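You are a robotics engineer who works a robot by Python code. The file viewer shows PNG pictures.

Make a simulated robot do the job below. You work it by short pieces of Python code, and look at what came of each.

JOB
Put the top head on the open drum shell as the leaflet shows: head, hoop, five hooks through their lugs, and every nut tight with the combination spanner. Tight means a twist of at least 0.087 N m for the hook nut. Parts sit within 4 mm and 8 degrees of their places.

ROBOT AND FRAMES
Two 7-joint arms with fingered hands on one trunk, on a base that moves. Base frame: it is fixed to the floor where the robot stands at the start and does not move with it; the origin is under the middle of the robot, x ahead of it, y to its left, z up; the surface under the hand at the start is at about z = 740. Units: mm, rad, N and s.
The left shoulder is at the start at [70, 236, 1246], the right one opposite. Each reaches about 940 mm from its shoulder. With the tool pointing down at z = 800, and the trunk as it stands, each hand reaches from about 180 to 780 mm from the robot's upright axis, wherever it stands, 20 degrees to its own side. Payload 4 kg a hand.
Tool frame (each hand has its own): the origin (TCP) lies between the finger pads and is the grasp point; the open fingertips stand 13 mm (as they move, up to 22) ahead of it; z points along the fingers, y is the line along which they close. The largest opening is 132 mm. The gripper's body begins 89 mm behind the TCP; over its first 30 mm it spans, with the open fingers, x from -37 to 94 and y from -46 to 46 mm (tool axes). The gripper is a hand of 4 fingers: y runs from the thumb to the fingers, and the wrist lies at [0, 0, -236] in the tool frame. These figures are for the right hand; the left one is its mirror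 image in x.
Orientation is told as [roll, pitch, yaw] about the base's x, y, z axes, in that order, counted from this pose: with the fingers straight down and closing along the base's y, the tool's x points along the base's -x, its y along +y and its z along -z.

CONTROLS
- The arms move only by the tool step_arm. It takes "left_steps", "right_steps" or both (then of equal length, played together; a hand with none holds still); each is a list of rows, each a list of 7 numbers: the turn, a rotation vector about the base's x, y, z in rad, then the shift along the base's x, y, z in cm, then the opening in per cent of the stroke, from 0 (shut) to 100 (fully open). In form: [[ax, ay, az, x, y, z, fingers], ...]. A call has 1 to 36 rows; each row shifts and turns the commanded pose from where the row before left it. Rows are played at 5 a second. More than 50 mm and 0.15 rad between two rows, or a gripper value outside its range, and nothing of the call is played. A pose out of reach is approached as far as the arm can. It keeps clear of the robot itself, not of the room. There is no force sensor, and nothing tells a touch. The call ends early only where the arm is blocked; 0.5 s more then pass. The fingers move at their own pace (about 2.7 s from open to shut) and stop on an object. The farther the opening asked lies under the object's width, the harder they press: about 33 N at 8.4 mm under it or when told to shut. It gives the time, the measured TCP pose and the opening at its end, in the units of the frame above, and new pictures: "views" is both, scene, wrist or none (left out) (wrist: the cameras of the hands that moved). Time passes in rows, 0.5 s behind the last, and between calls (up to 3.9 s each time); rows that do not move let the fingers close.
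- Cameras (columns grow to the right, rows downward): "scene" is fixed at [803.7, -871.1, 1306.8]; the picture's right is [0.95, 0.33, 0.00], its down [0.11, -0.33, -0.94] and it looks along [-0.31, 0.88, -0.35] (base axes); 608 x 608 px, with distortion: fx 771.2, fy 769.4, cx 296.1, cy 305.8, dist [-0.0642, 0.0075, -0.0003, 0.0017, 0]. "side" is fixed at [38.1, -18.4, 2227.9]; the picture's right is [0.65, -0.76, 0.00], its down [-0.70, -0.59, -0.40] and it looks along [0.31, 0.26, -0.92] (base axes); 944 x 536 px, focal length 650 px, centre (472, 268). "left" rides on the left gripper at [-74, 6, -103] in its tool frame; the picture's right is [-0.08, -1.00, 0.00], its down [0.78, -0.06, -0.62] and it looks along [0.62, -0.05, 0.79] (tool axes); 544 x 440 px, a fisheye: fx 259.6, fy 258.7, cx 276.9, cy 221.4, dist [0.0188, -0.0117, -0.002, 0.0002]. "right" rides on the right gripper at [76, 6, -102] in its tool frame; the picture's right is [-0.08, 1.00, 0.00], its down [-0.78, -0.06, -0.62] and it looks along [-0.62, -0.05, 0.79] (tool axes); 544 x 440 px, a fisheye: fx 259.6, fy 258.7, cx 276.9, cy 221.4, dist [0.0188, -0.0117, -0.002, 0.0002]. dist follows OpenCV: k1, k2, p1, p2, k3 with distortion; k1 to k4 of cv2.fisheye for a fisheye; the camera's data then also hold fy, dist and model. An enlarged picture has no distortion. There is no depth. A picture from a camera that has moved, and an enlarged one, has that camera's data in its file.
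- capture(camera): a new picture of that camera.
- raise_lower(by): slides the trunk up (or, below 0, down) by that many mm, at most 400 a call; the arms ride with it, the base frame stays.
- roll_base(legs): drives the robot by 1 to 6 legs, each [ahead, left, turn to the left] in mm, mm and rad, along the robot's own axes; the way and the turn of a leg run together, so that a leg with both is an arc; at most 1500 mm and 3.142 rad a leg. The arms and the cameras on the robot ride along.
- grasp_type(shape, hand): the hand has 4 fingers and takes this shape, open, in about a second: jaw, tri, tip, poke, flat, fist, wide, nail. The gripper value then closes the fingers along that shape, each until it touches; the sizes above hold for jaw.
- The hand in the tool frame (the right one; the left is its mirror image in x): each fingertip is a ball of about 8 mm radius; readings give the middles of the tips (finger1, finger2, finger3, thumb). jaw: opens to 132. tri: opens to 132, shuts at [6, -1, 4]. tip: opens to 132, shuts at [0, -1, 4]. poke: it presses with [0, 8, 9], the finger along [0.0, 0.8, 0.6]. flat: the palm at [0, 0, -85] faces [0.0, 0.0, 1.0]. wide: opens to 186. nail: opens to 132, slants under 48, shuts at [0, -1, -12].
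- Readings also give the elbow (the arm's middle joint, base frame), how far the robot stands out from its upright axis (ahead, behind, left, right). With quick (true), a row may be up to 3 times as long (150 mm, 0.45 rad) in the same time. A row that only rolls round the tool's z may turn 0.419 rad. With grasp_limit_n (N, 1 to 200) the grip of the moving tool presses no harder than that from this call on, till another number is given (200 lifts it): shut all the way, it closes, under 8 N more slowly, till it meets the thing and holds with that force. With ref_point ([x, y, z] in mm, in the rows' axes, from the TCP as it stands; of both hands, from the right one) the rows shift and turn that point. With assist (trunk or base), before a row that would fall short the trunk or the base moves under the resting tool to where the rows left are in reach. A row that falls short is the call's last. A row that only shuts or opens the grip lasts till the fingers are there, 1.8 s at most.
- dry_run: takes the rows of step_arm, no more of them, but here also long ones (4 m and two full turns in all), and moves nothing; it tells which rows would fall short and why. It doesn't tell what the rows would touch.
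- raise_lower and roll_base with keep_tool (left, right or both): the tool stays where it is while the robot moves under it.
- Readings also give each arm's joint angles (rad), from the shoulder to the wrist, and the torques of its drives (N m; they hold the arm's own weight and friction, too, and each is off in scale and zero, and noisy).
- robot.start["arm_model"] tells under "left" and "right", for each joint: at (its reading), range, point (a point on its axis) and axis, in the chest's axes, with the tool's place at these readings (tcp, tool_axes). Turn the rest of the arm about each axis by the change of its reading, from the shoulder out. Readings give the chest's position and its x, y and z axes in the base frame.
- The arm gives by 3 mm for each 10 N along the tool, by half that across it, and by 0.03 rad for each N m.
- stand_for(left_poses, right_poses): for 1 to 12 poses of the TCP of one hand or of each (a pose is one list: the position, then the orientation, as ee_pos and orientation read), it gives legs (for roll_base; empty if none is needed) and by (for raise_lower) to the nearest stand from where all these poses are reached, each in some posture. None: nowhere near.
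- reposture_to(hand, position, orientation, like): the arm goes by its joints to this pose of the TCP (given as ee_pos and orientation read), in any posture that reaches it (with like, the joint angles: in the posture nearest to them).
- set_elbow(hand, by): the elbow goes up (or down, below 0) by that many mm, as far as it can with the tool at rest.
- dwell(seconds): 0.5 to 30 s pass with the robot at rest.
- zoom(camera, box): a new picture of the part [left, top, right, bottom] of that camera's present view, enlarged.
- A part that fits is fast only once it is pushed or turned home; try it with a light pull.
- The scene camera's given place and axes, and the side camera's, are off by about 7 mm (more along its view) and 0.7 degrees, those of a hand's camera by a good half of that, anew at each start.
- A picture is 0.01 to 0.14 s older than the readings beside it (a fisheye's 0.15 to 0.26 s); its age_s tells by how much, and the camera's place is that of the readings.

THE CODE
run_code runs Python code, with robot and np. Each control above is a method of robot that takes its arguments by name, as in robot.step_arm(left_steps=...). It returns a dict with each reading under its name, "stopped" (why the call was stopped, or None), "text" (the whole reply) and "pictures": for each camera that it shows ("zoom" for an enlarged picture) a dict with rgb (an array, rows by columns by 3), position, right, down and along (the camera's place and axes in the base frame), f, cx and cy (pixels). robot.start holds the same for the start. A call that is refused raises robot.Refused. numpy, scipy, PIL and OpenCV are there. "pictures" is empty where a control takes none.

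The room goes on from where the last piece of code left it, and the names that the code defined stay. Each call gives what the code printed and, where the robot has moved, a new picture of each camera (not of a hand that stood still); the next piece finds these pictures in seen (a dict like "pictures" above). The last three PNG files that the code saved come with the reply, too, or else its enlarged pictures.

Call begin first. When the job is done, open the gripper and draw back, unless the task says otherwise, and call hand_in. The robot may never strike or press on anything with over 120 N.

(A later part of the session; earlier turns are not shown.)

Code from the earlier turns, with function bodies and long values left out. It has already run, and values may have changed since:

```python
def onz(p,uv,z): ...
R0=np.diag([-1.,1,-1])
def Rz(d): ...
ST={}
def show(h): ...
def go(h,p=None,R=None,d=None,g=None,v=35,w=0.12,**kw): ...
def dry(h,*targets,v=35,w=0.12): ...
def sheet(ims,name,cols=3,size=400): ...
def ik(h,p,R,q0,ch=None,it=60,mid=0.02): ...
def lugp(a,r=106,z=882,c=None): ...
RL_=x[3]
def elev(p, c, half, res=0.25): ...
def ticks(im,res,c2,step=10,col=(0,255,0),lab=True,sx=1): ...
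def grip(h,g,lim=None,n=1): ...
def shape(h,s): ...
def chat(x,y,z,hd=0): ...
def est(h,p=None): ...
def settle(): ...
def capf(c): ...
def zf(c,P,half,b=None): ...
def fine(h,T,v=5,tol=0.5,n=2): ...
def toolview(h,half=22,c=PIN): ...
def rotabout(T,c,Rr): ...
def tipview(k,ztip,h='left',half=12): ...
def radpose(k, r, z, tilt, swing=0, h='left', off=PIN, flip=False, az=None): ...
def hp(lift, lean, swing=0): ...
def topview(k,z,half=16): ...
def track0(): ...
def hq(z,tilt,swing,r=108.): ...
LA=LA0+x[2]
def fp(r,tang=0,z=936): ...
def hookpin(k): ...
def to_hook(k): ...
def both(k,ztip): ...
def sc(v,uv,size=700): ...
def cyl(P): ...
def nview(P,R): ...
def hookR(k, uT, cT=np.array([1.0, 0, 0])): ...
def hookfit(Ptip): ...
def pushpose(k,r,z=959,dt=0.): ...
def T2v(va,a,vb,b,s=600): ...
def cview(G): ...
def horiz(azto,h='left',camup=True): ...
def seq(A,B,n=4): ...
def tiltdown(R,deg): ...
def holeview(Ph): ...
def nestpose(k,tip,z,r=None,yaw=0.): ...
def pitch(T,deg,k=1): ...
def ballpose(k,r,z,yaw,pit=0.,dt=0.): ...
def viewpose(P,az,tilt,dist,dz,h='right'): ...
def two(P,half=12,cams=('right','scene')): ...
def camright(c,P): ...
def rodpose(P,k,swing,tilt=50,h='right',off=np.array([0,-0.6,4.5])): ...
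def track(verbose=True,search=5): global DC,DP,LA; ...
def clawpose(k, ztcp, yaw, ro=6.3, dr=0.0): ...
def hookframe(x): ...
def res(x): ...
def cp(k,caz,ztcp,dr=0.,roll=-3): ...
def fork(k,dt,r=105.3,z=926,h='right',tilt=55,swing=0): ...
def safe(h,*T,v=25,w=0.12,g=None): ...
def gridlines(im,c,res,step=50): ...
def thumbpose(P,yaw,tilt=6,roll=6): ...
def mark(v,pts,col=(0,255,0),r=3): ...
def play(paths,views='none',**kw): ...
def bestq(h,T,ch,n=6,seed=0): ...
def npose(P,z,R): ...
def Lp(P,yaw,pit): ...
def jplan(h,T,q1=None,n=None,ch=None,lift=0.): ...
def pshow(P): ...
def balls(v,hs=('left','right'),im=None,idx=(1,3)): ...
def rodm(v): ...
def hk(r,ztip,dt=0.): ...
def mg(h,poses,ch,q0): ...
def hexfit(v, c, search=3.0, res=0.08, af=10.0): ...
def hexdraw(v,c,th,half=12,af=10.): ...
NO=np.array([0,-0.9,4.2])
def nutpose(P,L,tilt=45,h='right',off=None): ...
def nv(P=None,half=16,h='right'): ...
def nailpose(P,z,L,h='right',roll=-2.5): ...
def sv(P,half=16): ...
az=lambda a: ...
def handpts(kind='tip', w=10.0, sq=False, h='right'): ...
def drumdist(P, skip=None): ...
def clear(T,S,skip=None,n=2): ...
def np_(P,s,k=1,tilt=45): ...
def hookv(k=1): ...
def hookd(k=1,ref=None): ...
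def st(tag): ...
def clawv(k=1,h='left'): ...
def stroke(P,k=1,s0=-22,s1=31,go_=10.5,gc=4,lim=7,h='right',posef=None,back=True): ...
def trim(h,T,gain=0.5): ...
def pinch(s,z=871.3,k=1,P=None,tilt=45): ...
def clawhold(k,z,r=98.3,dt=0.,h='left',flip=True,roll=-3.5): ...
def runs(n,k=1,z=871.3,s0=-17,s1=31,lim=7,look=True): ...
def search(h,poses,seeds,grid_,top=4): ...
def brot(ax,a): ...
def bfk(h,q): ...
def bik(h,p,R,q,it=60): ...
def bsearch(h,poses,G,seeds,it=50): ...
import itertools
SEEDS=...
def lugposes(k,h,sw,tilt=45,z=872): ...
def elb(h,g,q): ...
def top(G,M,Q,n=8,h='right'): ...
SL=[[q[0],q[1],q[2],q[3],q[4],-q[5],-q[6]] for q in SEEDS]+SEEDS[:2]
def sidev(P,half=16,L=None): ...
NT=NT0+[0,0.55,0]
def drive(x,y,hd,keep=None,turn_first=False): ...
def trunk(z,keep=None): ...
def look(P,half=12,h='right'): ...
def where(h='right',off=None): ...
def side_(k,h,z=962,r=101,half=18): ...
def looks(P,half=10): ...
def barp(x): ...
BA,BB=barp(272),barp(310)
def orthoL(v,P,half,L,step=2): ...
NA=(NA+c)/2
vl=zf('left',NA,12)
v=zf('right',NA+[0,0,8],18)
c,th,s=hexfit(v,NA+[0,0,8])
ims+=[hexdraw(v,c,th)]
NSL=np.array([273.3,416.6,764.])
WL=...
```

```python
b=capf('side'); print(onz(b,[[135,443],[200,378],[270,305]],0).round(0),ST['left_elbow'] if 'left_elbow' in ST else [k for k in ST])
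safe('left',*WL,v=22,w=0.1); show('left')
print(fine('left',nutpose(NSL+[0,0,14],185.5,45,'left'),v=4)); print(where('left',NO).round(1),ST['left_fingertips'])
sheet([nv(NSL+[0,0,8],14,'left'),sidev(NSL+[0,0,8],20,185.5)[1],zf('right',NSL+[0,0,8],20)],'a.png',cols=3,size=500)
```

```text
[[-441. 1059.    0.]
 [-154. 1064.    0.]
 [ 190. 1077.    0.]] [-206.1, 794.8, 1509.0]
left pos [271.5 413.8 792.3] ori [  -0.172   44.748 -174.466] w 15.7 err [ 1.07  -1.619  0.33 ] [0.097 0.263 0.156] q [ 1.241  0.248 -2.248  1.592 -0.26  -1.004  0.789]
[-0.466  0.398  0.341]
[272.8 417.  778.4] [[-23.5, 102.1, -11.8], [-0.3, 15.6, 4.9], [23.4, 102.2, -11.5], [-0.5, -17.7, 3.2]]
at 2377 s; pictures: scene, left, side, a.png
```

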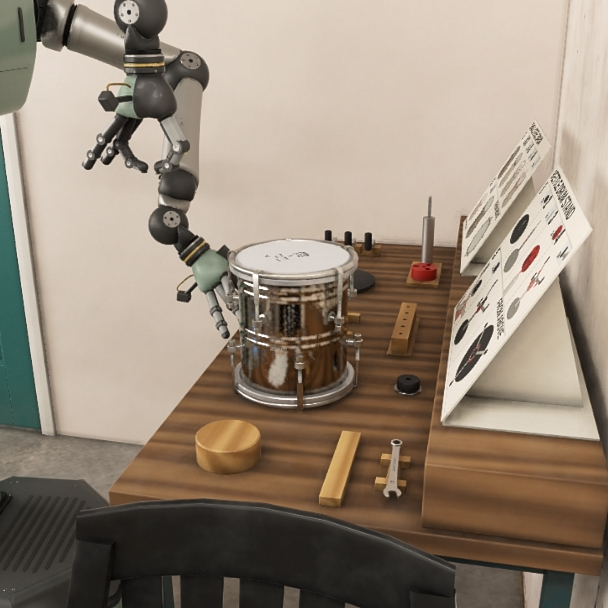

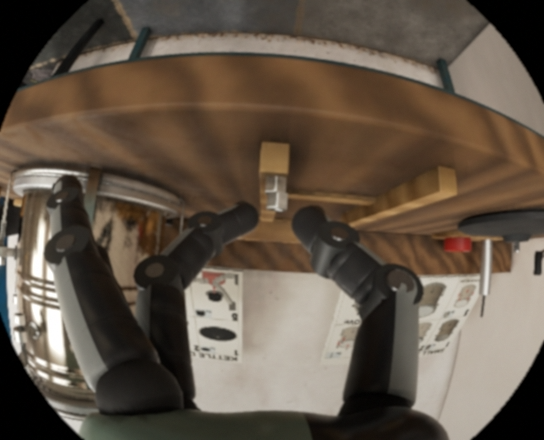

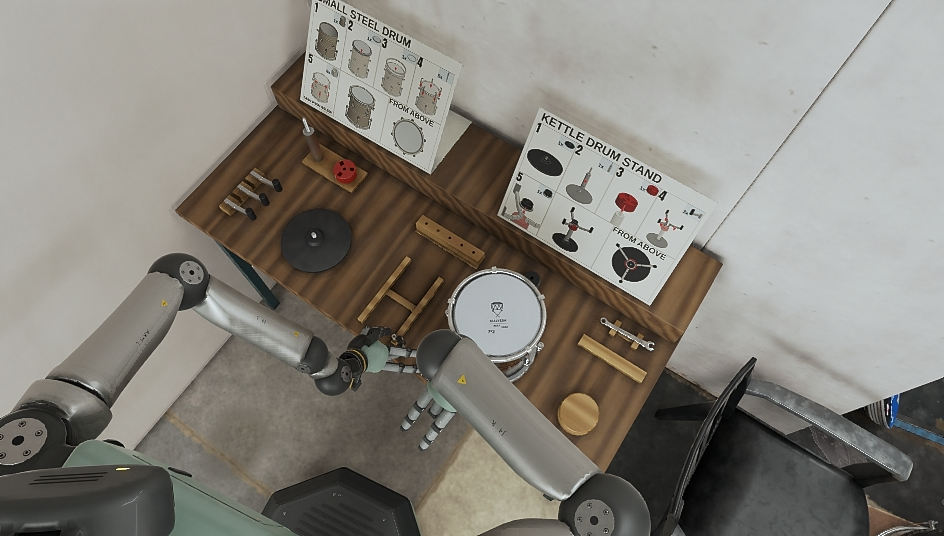

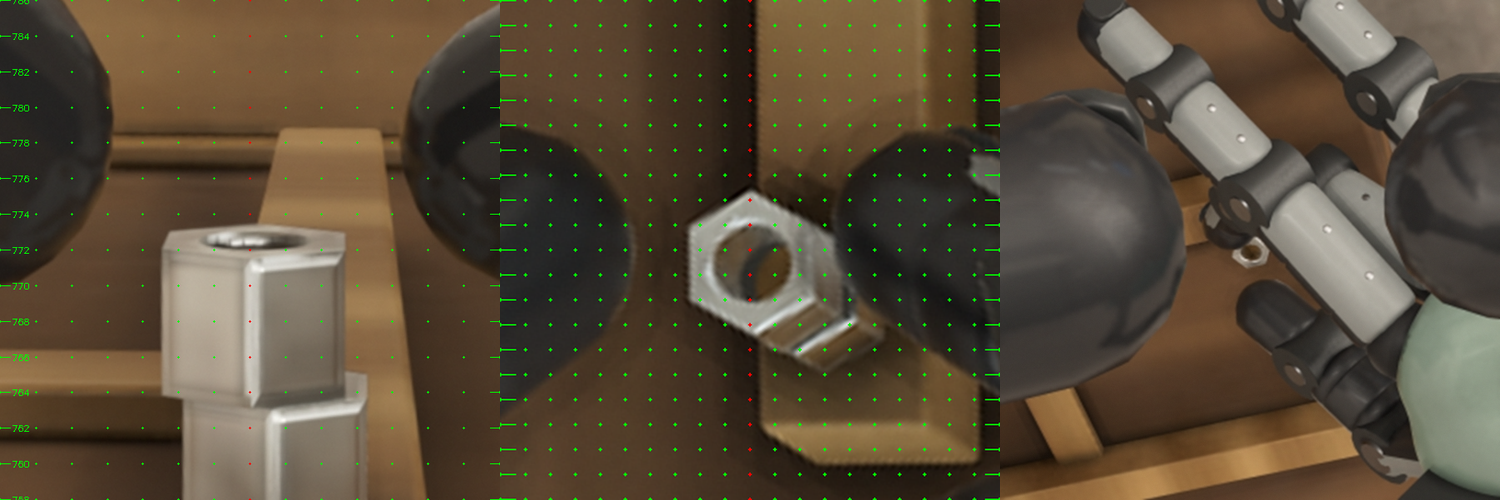

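```python
go('left',d=0.6*az(185.5)-0.2*az(275.5),v=1)
go('left',d=[0,0,-11.0],v=2.5); print(where('left',NO).round(1))
sheet([nv(NSL+[0,0,4],14,'left'),sidev(NSL+[0,0,4],20,185.5)[1]],'a.png',cols=2,size=600)
```

```text
[270.7 416.6 766.4]
at 2379 s; pictures: scene, left, side, a.png
```

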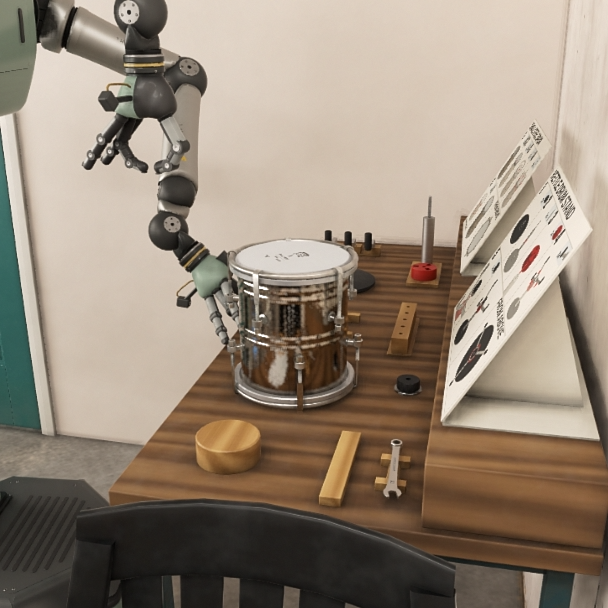

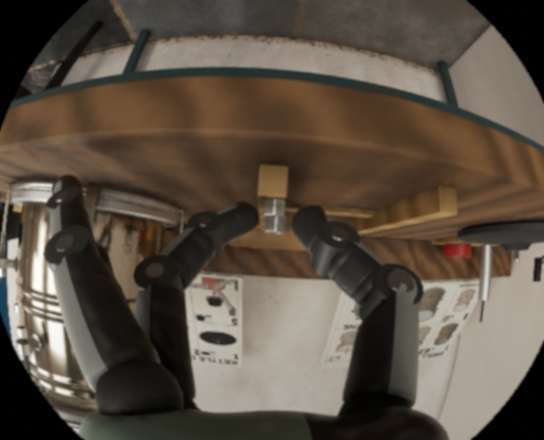

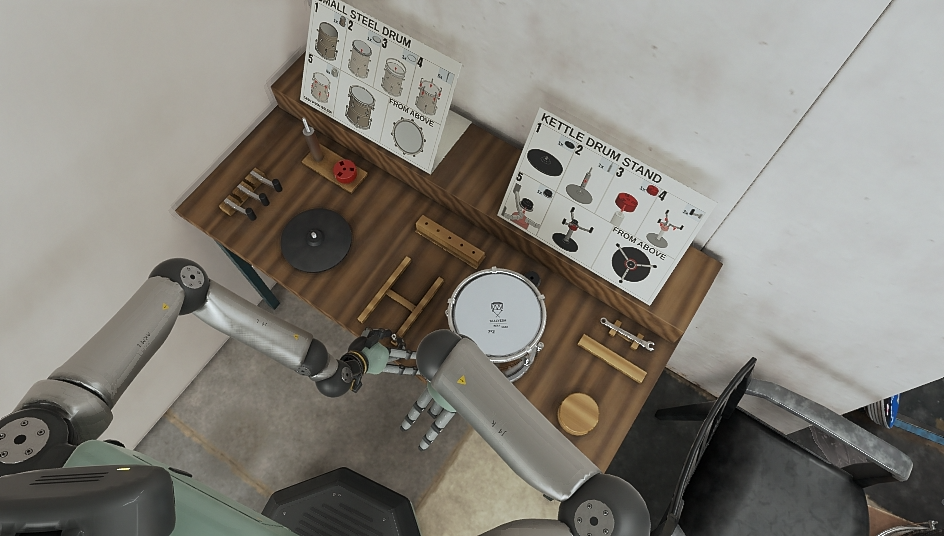

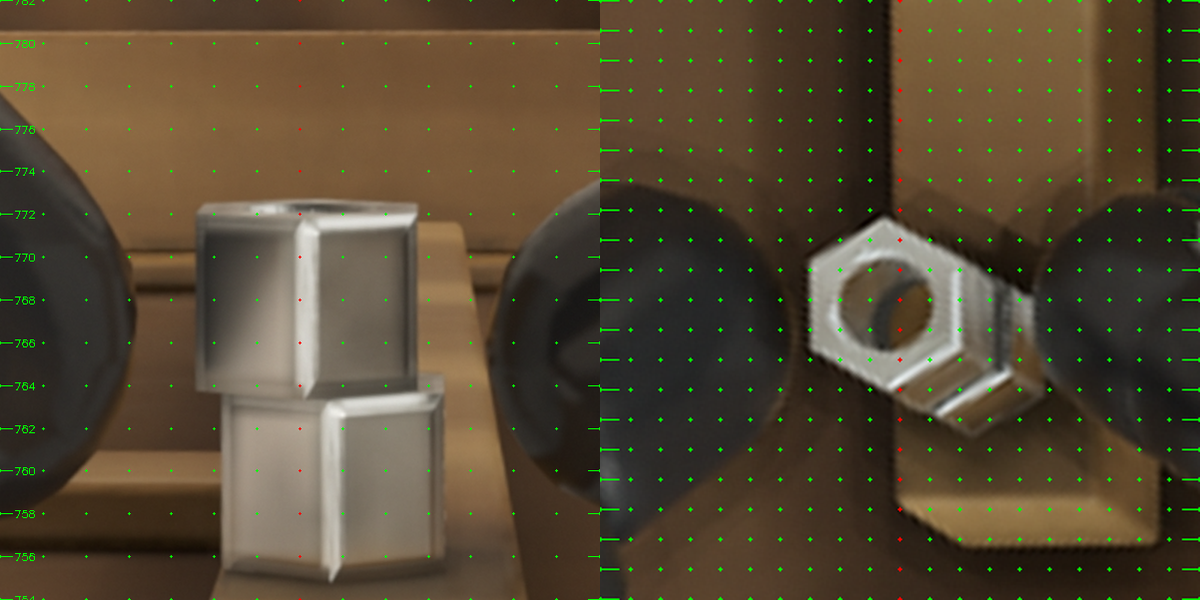

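```python
go('left',d=0.9*az(5.5)+[0,0,1.2],v=0.5); print(where('left',NO).round(1))
sheet([nv(NSL+[0,0,4],14,'left'),sidev(NSL+[0,0,4],20,185.5)[1]],'a.png',cols=2,size=600)
```

```text
[272.3 417.5 767.6]
at 2380 s; pictures: scene, side, a.png
```

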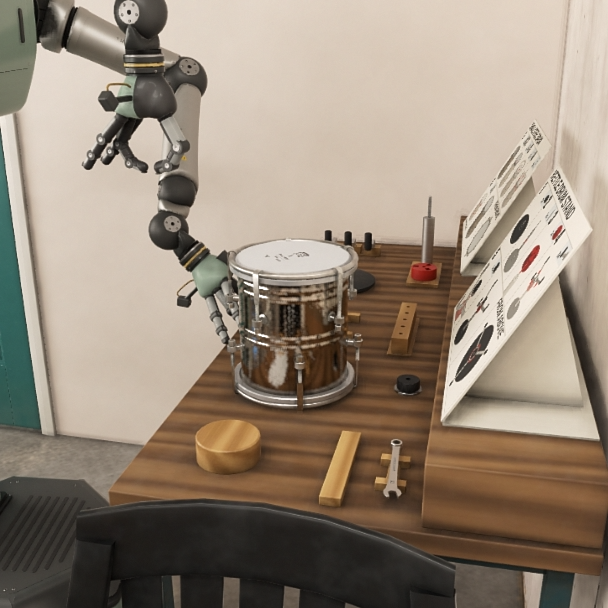

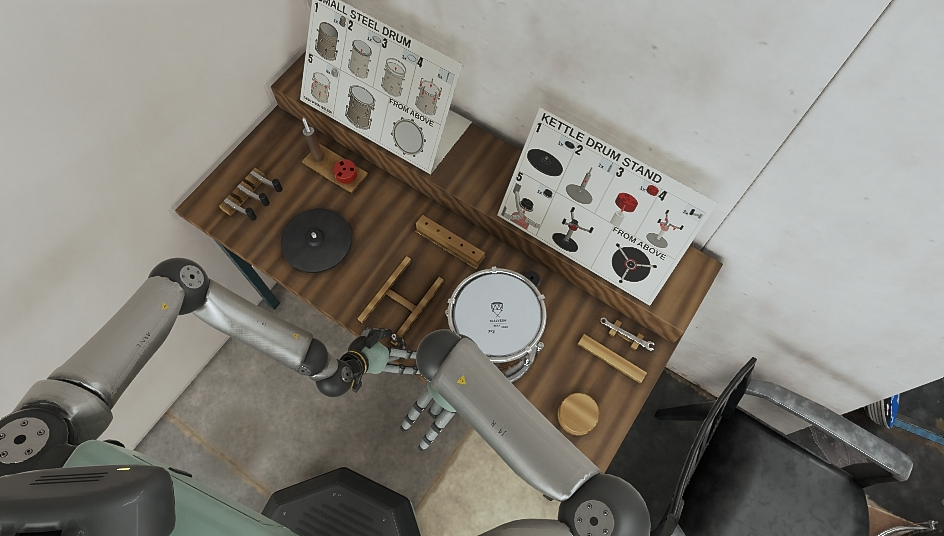

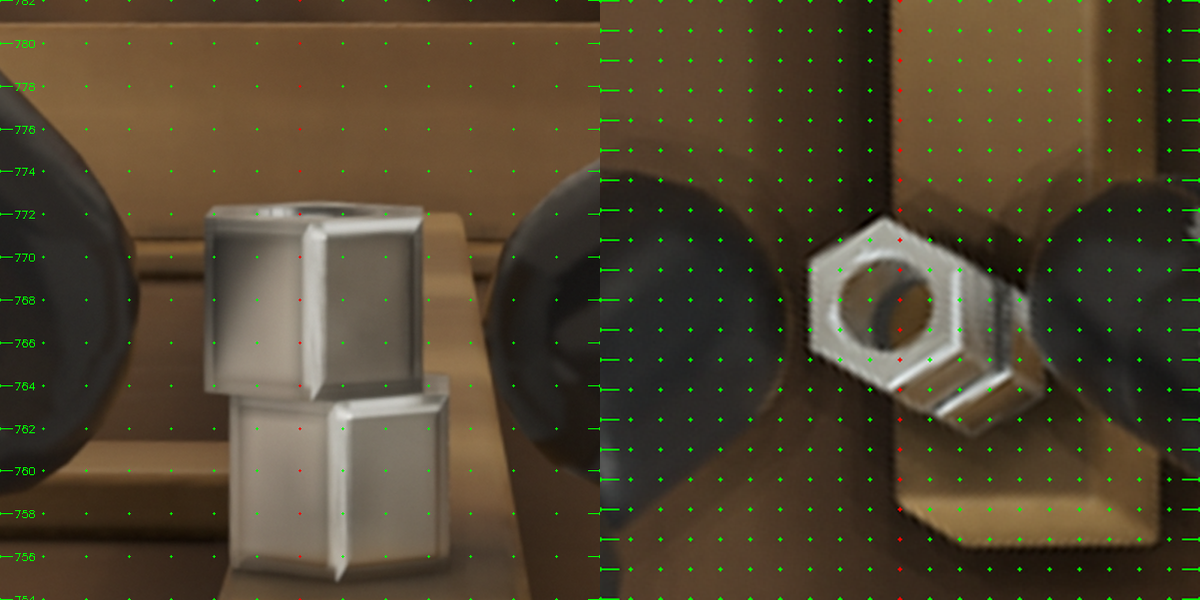

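```python
go('left',d=0.7*az(275.5)+0.2*az(5.5),v=0.5)
grip('left',4,lim=3,n=4); settle(); print(ST['left_fingertips'],ST['left_grip_width'])
ims=[nv(NSL+[0,0,4],14,'left'),sidev(NSL+[0,0,4],20,185.5)[1]]
go('left',d=[0,0,6],v=1.5); go('left',d=[0,0,14],v=5); settle(); print(ST['left_fingertips'],ST['left_grip_width'])
NTL=NT*[-1,1,1]; P=where('left',NTL); ims+=[nv(P,14,'left'),sidev(P,20,185.5)[1],nv(NSL,14,'left')]; print(P)
sheet(ims,'a.png',cols=3,size=500)
```

```text
[[-23.2, 90.0, -2.6], [0.2, 11.0, 4.7], [22.2, 90.4, -2.7], [0.0, -13.1, 3.2]] 7.9
[[-23.2, 90.0, -2.6], [0.2, 11.0, 4.7], [22.2, 90.4, -2.7], [0.0, -13.1, 3.2]] 7.9
[272.911 414.434 792.605]
at 2386 s; pictures: scene, left, side, a.png
```

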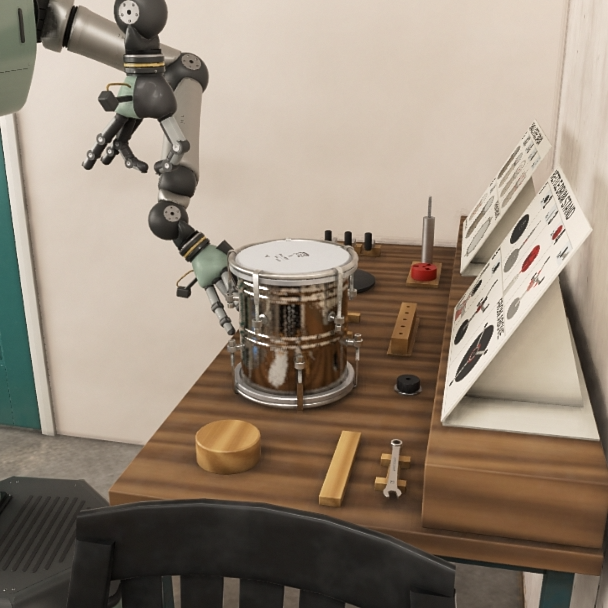

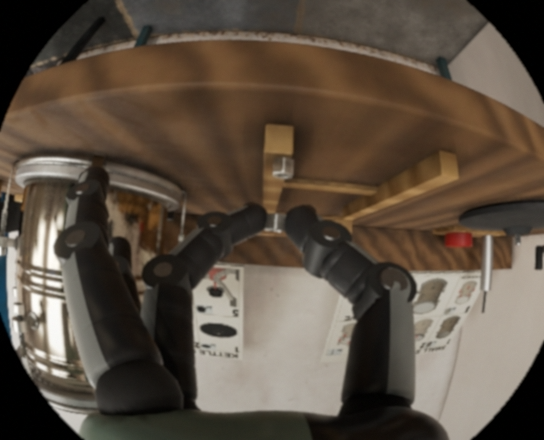

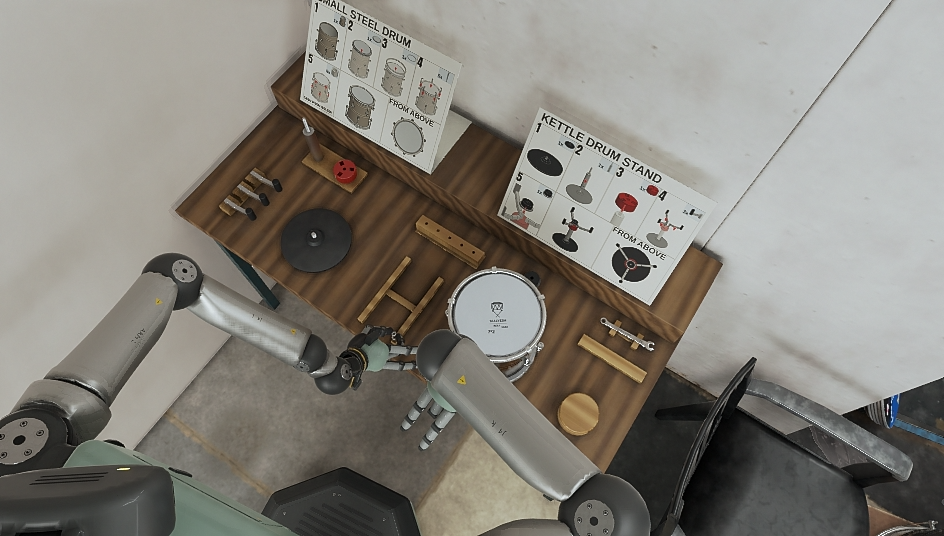

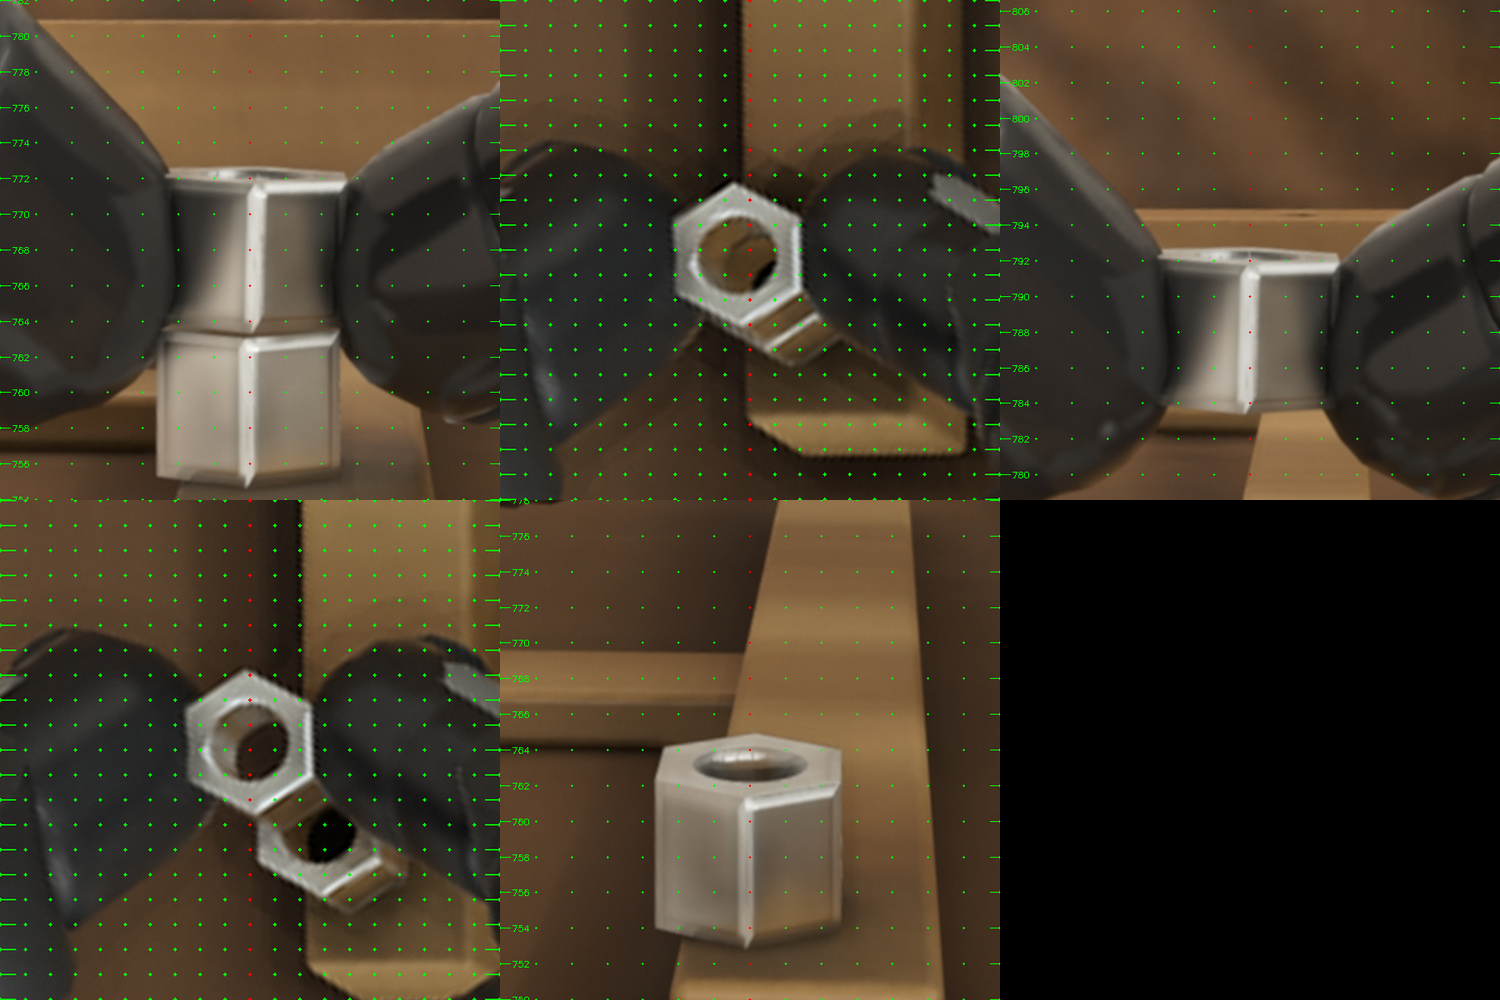

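```python
def npl(P,s,k,tilt=45): return nutpose(P,LA[k]+s,tilt,'left',off=NTL)
def clawR(k,z,r=98.3,dt=0.): return clawhold(k,z,r,dt,h='right',flip=False,roll=-3.0)
go('left',d=[0,0,50],v=10)
G=[g for g in itertools.product([-30,20,60],[400,470,540],[1250,1300,1350],[-40,-30,-20])]
M,Q=bsearch('left',lugposes(3,'left',(-23,0,16)),G,SL); M2,Q2=bsearch('right',[clawR(3,962),clawR(3,1030)],G,SEEDS)
for i in np.argsort(-np.minimum(M,M2+0.15))[:6]: print(G[i],round(M[i],2),round(M2[i],2),Q[i][0].round(2),Q[i][-1].round(2),Q2[i][0].round(2),*elb('left',G[i],Q[i][0]),elb('left',G[i],Q[i][-1])[0],*elb('right',G[i],Q2[i][0]))
SLh=handpts('tip',9,True,'left')
for s in (-25,-20,0,15,20): T=npl(lugp(LA[3],RL_,876),s,3); Pw=T[0]+SLh[:,:3]@T[1].T; print(s,clear(T,SLh,skip=3,n=2),Pw[:,0].max().round(),Pw[:,2].min().round())
```

```text
(60, 540, 1250, -30) 0.57 0.43 [ 1.54  0.37 -1.99  1.28 -0.89  0.85 -1.21] [ 1.3   0.76 -1.68  1.8  -0.68  0.2  -0.6 ] [ 2.02  0.1  -2.1   1.69 -1.03  0.44  0.31] [ 577.  627. 1230.] [ 646.  377. 1118.] [ 574.  766. 1176.] [ 276.  133. 1388.] [ 469.  301. 1271.]
(60, 540, 1300, -30) 0.56 0.42 [ 1.44  0.32 -2.    1.17 -0.89  0.84 -1.29] [ 1.18  0.72 -1.65  1.7  -0.66  0.19 -0.71] [ 1.9   0.1  -2.1   1.65 -1.04  0.34  0.28] [ 569.  612. 1246.] [ 647.  373. 1119.] [ 566.  758. 1193.] [ 290.  127. 1397.] [ 477.  298. 1273.]
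(60, 540, 1350, -30) 0.54 0.42 [ 1.35  0.25 -2.02  1.01 -0.89  0.85 -1.38] [ 1.06  0.68 -1.61  1.58 -0.65  0.18 -0.82] [ 1.77  0.09 -2.1   1.59 -1.05  0.24  0.23] [ 555.  593. 1262.] [ 647.  368. 1120.] [ 555.  749. 1210.] [ 299.  125. 1404.] [ 483.  295. 1275.]
(60, 470, 1250, -30) 0.54 0.37 [ 1.55  0.56 -1.99  1.48 -0.92  0.79 -1.26] [ 1.31  0.95 -1.72  1.93 -0.67  0.23 -0.66] [ 2.02 -0.03 -2.04  1.67 -1.02  0.45  0.45] [ 586.  624. 1234.] [ 651.  375. 1119.] [ 560.  760. 1189.] [ 298.  105. 1388.] [ 467.  297. 1270.]
(60, 470, 1250, -20) 0.52 0.44 [ 1.57  0.26 -2.05  1.27 -0.93  0.91 -1.31] [ 1.33  0.69 -1.71  1.78 -0.72  0.28 -0.69] [ 2.04  0.19 -2.09  1.85 -1.02  0.38  0.55] [ 550.  609. 1237.] [ 642.  371. 1119.] [ 536.  758. 1180.] [ 329.   81. 1394.] [ 471.  292. 1272.]
(60, 470, 1300, -30) 0.56 0.36 [ 1.45  0.52 -1.99  1.38 -0.91  0.76 -1.33] [ 1.18  0.91 -1.69  1.84 -0.63  0.21 -0.76] [ 1.89 -0.04 -2.05  1.64 -1.04  0.34  0.41] [ 583.  610. 1252.] [ 653.  372. 1119.] [ 556.  751. 1209.] [ 312.  100. 1396.] [ 475.  295. 1273.]
-25 [(1.2, 'bead', 30), (3.7, 'shell', 30)] 657.0 859.0
-20 [(2.9, 'bead', 30), (5.4, 'shell', 30)] 652.0 859.0
0 [(7.4, 'bead', 31), (9.9, 'shell', 31)] 620.0 859.0
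15 [(4.3, 'bead', 31), (6.8, 'shell', 31)] 586.0 859.0
20 [(3.3, 'bead', 31), (5.8, 'shell', 31)] 573.0 859.0
at 2387 s; pictures: scene, left, side
```

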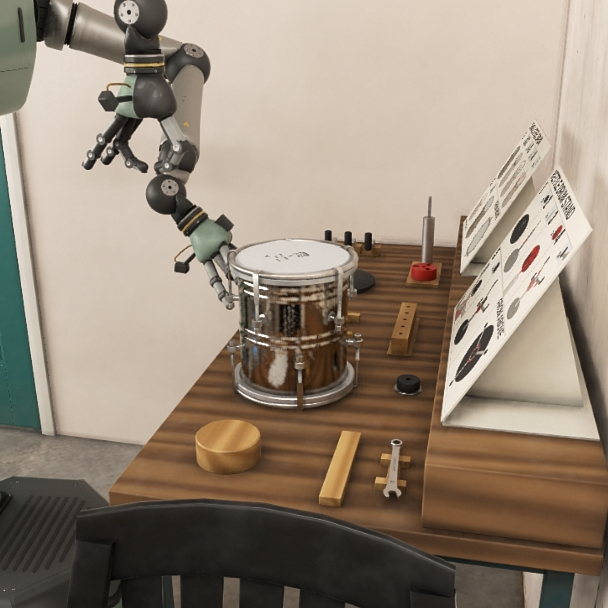

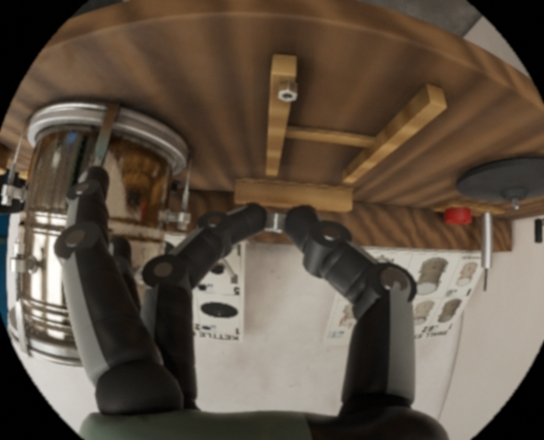

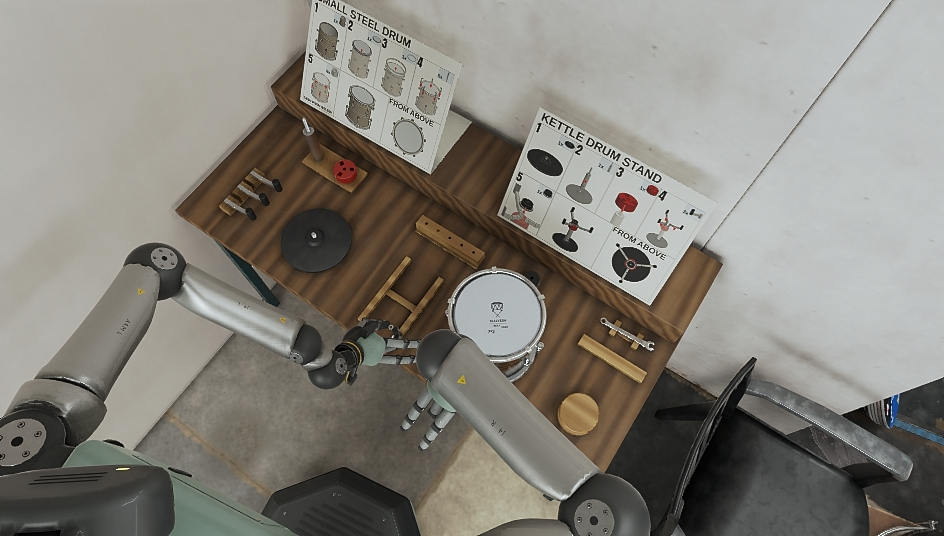

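```python
WL=[nutpose([290,450,900.],170,45,'left',NTL),nutpose([350,470,900.],128,45,'left',NTL)]
safe('left',*WL,v=15,w=0.07); show('left')
q=np.array(ST['left_joint angles'])
for g in [(-120,380,1345,-5),(-120,380,1290,-5)]:
    q,e,m=ik('left',*WL[-1],q,chat(*g),it=80); print(g,q.round(2),round(e,1),round(m,2))
T2=nutpose([450,440,900.],80,45,'left',NTL)
for g in [(-120,380,1300,-5),(50,520,1300,-28)]:
    q,e,m=ik('left',*T2,q,chat(*g),it=80); print(g,q.round(2),round(e,1),round(m,2),elb('left',g,q))
drive(-120,380,-5,'left',turn_first=True); trunk(1300,'left'); print(dry('left',T2)); show('right')
```

```text
left pos [346.4 474.  897.5] ori [  0.401  45.493 128.171] w 7.9 err [-1.696  1.726 -0.219] [-0.562 -0.082 -0.114] q [ 1.463  0.564 -2.159  1.395 -0.145  0.229 -0.208]
(-120, 380, 1345, -5) [ 0.72  1.14 -1.46  2.14 -0.24 -0.44 -0.47] 0.0 0.37
(-120, 380, 1290, -5) [ 0.7   1.19 -1.27  2.26 -0.43 -0.47 -0.34] 0.0 0.25
(-120, 380, 1300, -5) [ 1.21  0.76 -1.52  1.4  -0.92  0.47 -1.  ] 0.0 0.54 (array([ 246.,  801., 1208.]), array([ 466.,  639., 1135.]))
(50, 520, 1300, -28) [ 0.7   1.24 -1.29  2.25 -0.55 -0.14 -0.63] 0.0 0.27 (array([ 459.,  931., 1200.]), array([ 498.,  665., 1115.]))
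base None [-119.3, 378.8, -0.095] [-116.6, 380.4, 1345.6] {}
trunk None [-116.4, 379.4, 1299.2]
every row is in reach
left fingertips at the last pose, as now bent (base frame): [[365.0, 476.0, 883.0], [439.0, 440.0, 894.0], [359.0, 444.0, 916.0], [463.0, 438.0, 895.0]]
right pos [ 294.2  128.1 1048. ] ori [ 0.229 -0.229 64.229] w 13.0 err [-0.261  0.01   0.068] [0. 0. 0.] q [ 2.145  0.777 -2.075  2.189 -1.267  0.278  0.141]
at 2401 s; pictures: scene, right, left, side
```

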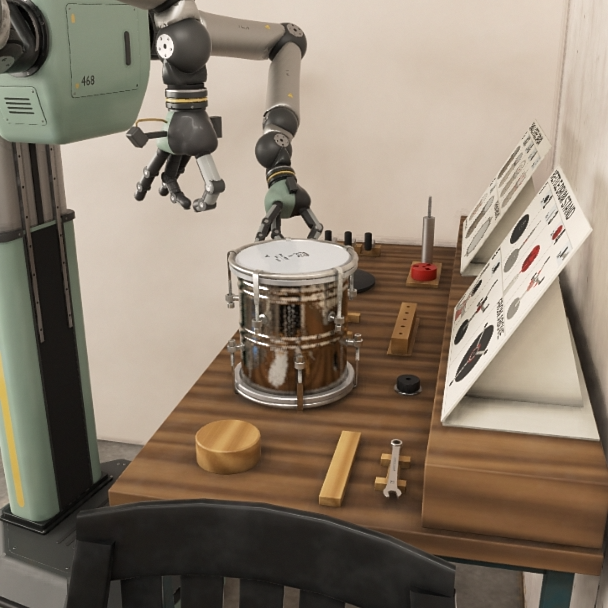

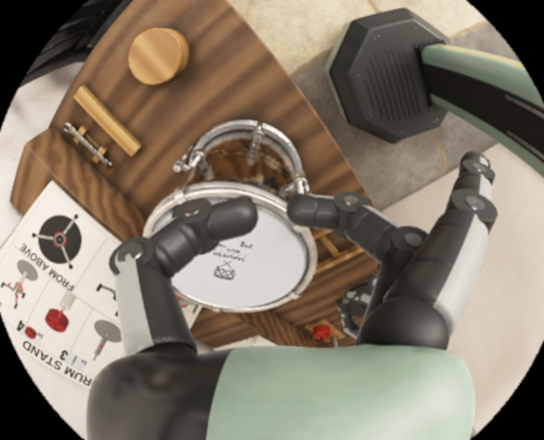

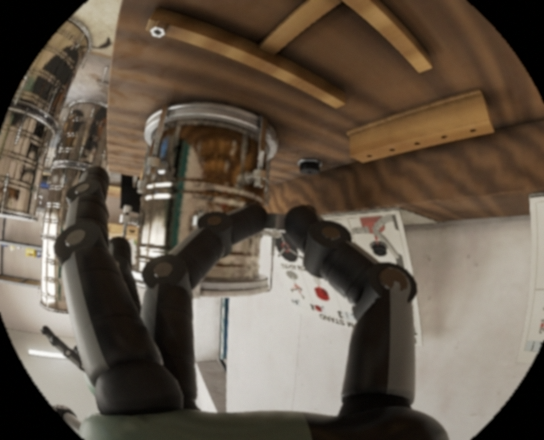

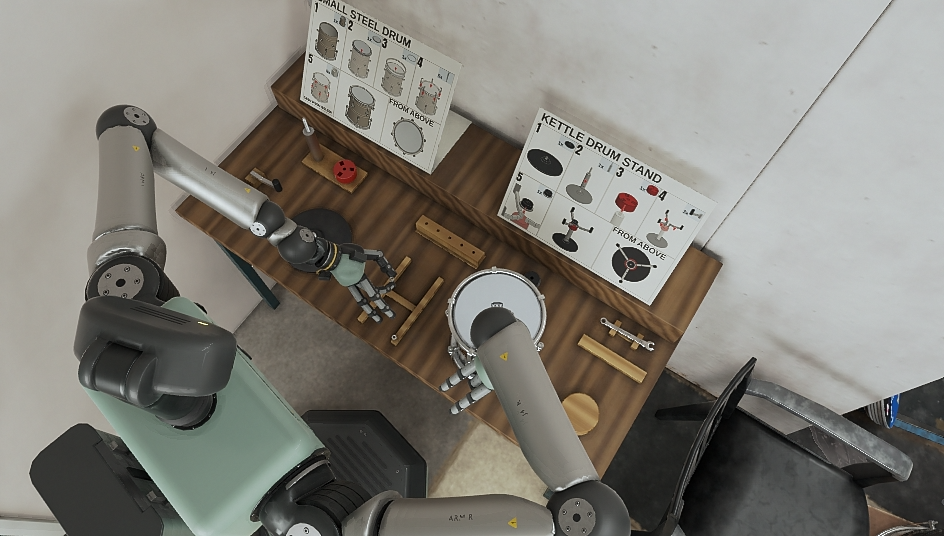

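```python
safe('left',T2,v=15,w=0.07); print(ST['left_elbow'])
drive(-30,450,-17,'left',turn_first=True); print(ST['left_elbow'])
T3=nutpose([505,385,890.],64,45,'left',NTL); print(clear(T3,SLh))
safe('left',T3,v=15,w=0.07); print(ST['left_elbow'])
drive(50,520,-28,'left',turn_first=True); print(ST['left_elbow']); show('left'); show('right')
R3=lugp(LA[3],RL_,872.5)
W=[npl(R3+50*az(50)+[0,0,-8],8,3),npl(R3+20*az(24)+[0,0,-8],-18,3),npl(R3+[0,0,-4],-22,3),npl(R3,16,3)]
print(dry('left',*W)); print(dry('right',clawR(3,1030),clawR(3,962)))
```

```text
[265.7, 794.6, 1281.3]
base None [-32.1, 453.8, -0.293] [-27.4, 452.3, 1295.1] {}
[377.4, 874.2, 1281.3]
[(64.1, 'lug3', 30), (67.5, 'hook3', 30)]
[428.3, 777.1, 1273.9]
base None [48.3, 517.6, -0.486] [51.7, 516.4, 1292.5] {}
[547.5, 824.4, 1268.6]
left pos [504.3 387.2 888.2] ori [ 0.401 45.092 64.4  ] w 7.8 err [0.076 0.153 0.129] [0. 0. 0.] q [ 1.539  0.942 -2.136  1.927 -0.372  0.25  -0.593]
right pos [ 336.8  126.8 1048.9] ori [ 0.229 -0.229 41.539] w 13.0 err [0.728 0.507 0.518] [0. 0. 0.] q [ 2.166  0.777 -2.075  2.19  -1.271  0.297  0.141]
every row is in reach
left fingertips at the last pose, as now bent (base frame): [[429.0, 366.0, 856.0], [485.0, 306.0, 867.0], [412.0, 338.0, 888.0], [506.0, 295.0, 868.0]]
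every row is in reach
right fingertips at the last pose, as now bent (base frame): [[401.0, 356.0, 979.0], [478.0, 306.0, 974.0], [435.0, 387.0, 979.0], [499.0, 284.0, 974.0]]
at 2416 s; pictures: scene, right, left, side
```

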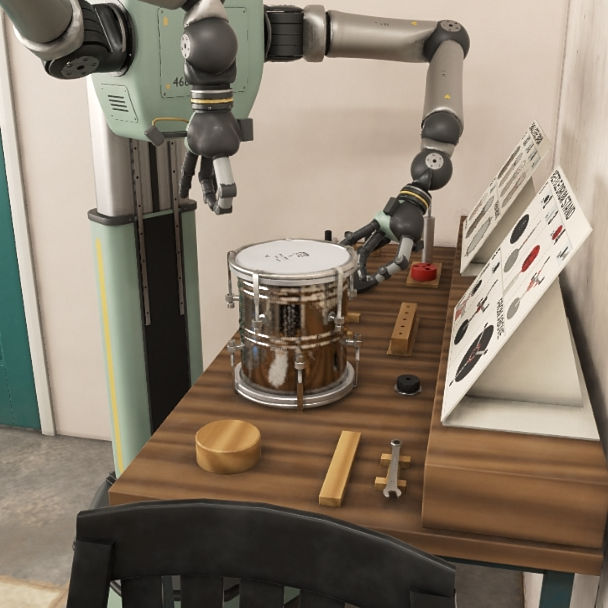

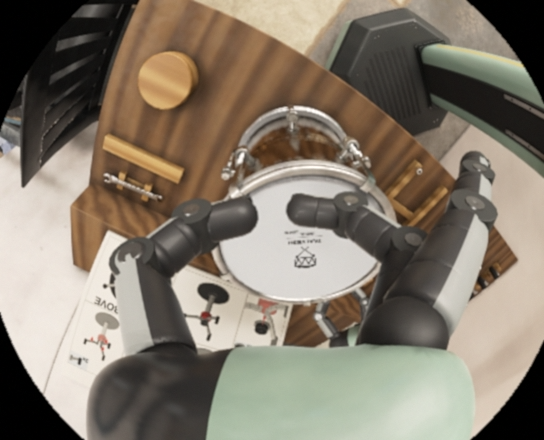

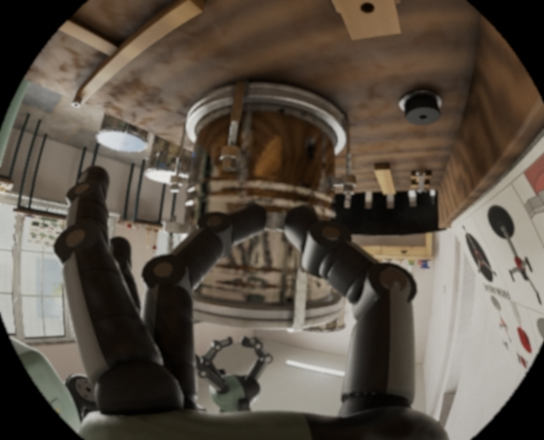

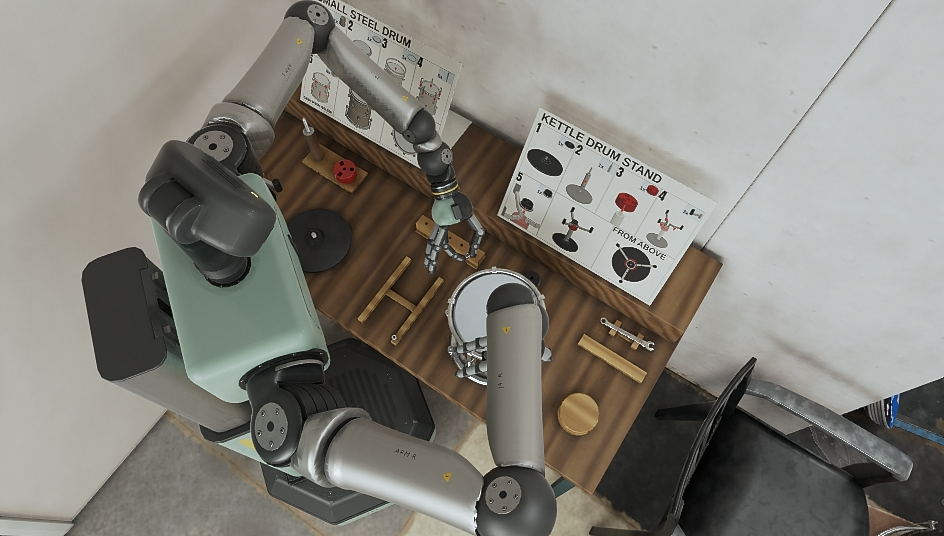

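```python
safe('left',W[0],npl(R3+20*az(42)+[0,0,-8],0,3),v=10,w=0.06); show('left')
grip('right',14,lim=7,n=1); safe('right',clawR(3,1030),v=25); safe('right',clawR(3,975),v=12); show('right')
ims=[clawv(3,'right'),look(R3+[0,0,3],16,'left'),zf('scene',R3,25),hookv(3)]
sheet(ims,'a.png',cols=2,size=500)
```

```text
left pos [513.1 315.5 862.3] ori [ 0.    45.264 42.743] w 7.8 err [ 1.206 -0.936  0.081] [-0.179  0.194  0.258] q [ 1.504  0.557 -2.152  1.492 -0.431  0.609 -0.798]
right pos [488.3 297.2 974.9] ori [ 2.979  0.057 42.399] w 17.7 err [ 0.498  0.898 -0.1  ] [-0.054  0.028 -0.086] q [ 1.866  0.122 -1.997  1.655 -1.145  0.307  0.3  ]
at 2425 s; pictures: scene, right, left, side, a.png
```

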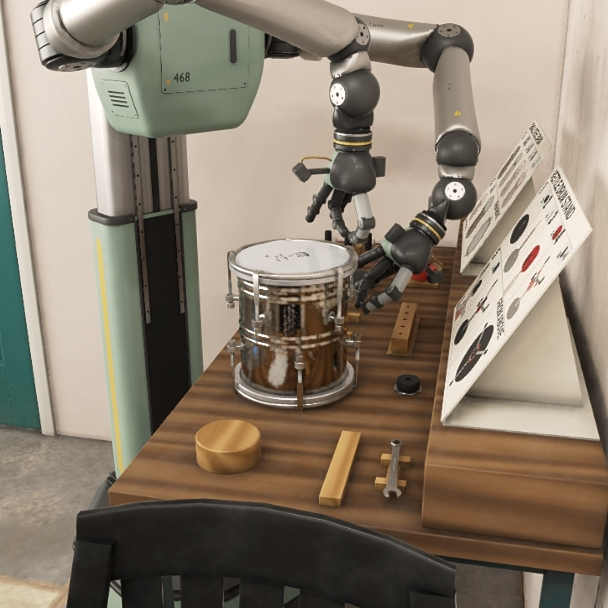

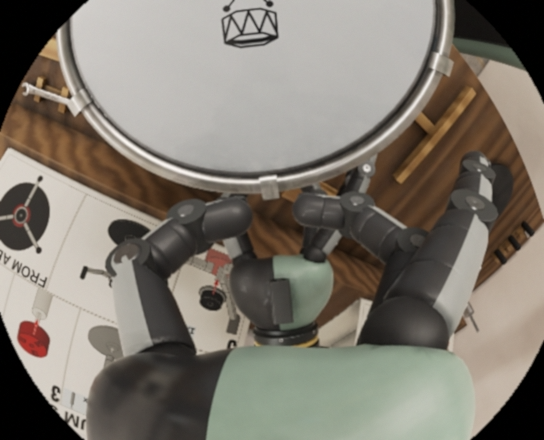

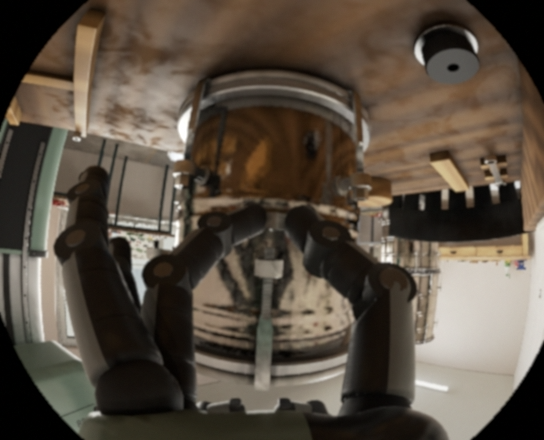

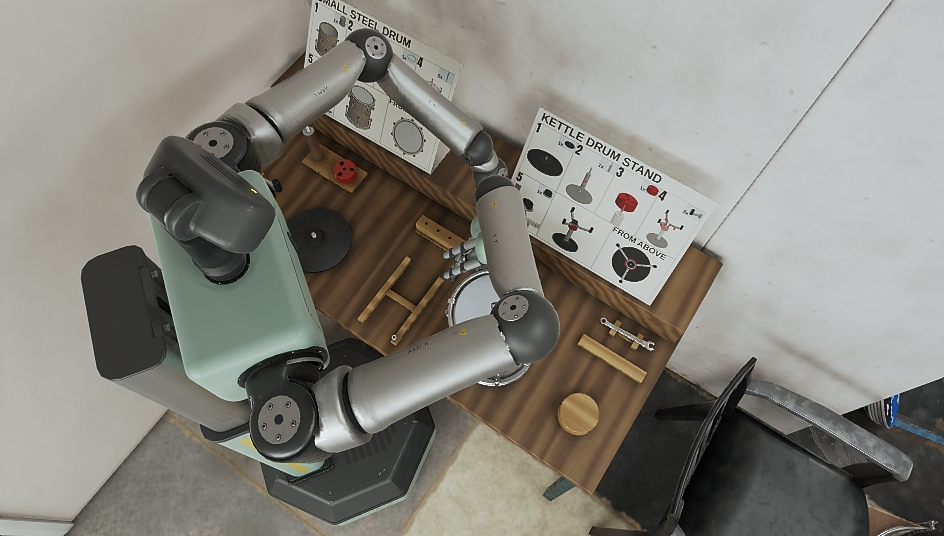

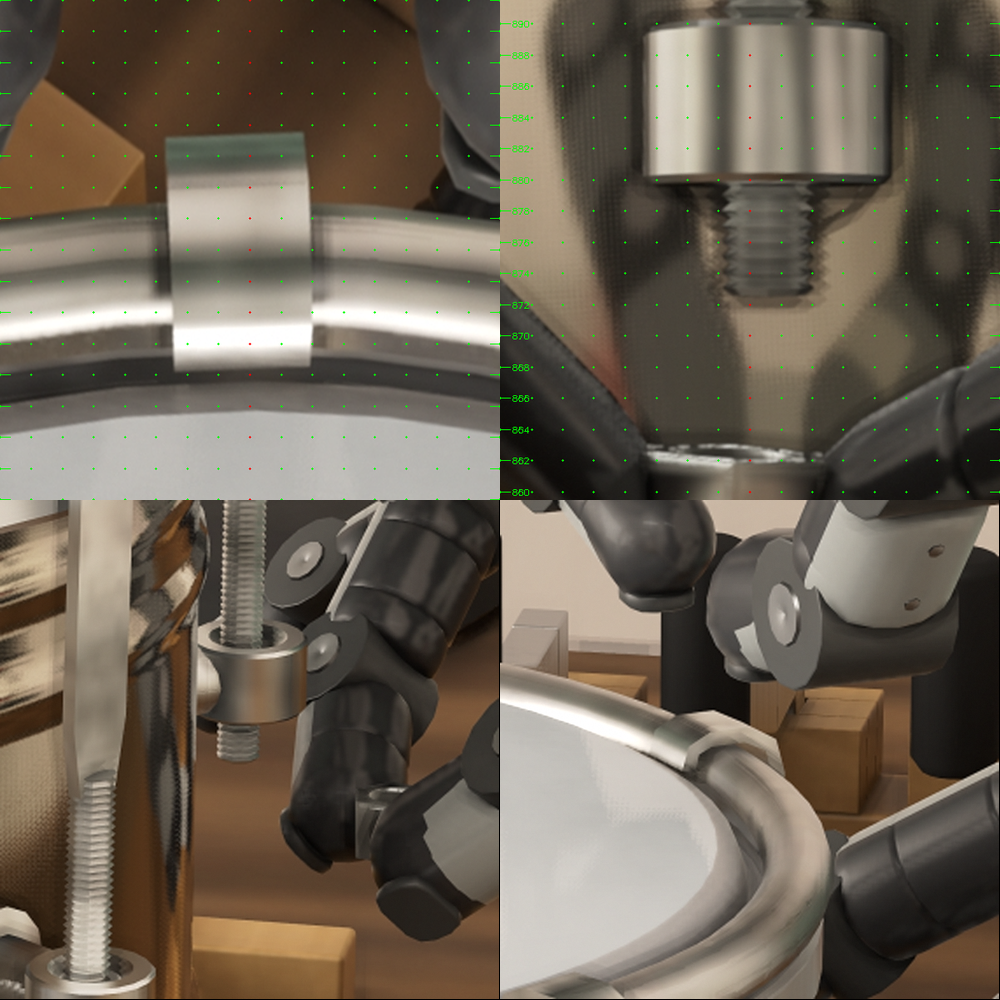

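```python
print(fine('right',clawR(3,962,dt=0.5),v=2))
grip('right',0,lim=7,n=3); print(ST['right_fingertips'][1],ST['right_fingertips'][3])
Pc=R3+np.array([0,0,-4.5])-1.5*az(42.5)+1.9*az(132.5)
safe('left',npl(Pc+12*az(24)+[0,0,-2],-19,3),v=4,w=0.05)
go('left',*npl(Pc,-19,3),v=3); print(where('left',NTL).round(1),Pc)
sheet([clawv(3,'right'),look(R3,10,'left'),looks(R3,10)],'a.png',cols=3,size=500)
```

```text
[-0.433  0.513  0.716]
[-0.3, 7.7, -9.9] [-0.5, -12.8, -11.6]
[492.5 300.4 867.4] [492.524 301.365 868.   ]
at 2436 s; pictures: scene, right, left, side, a.png
```

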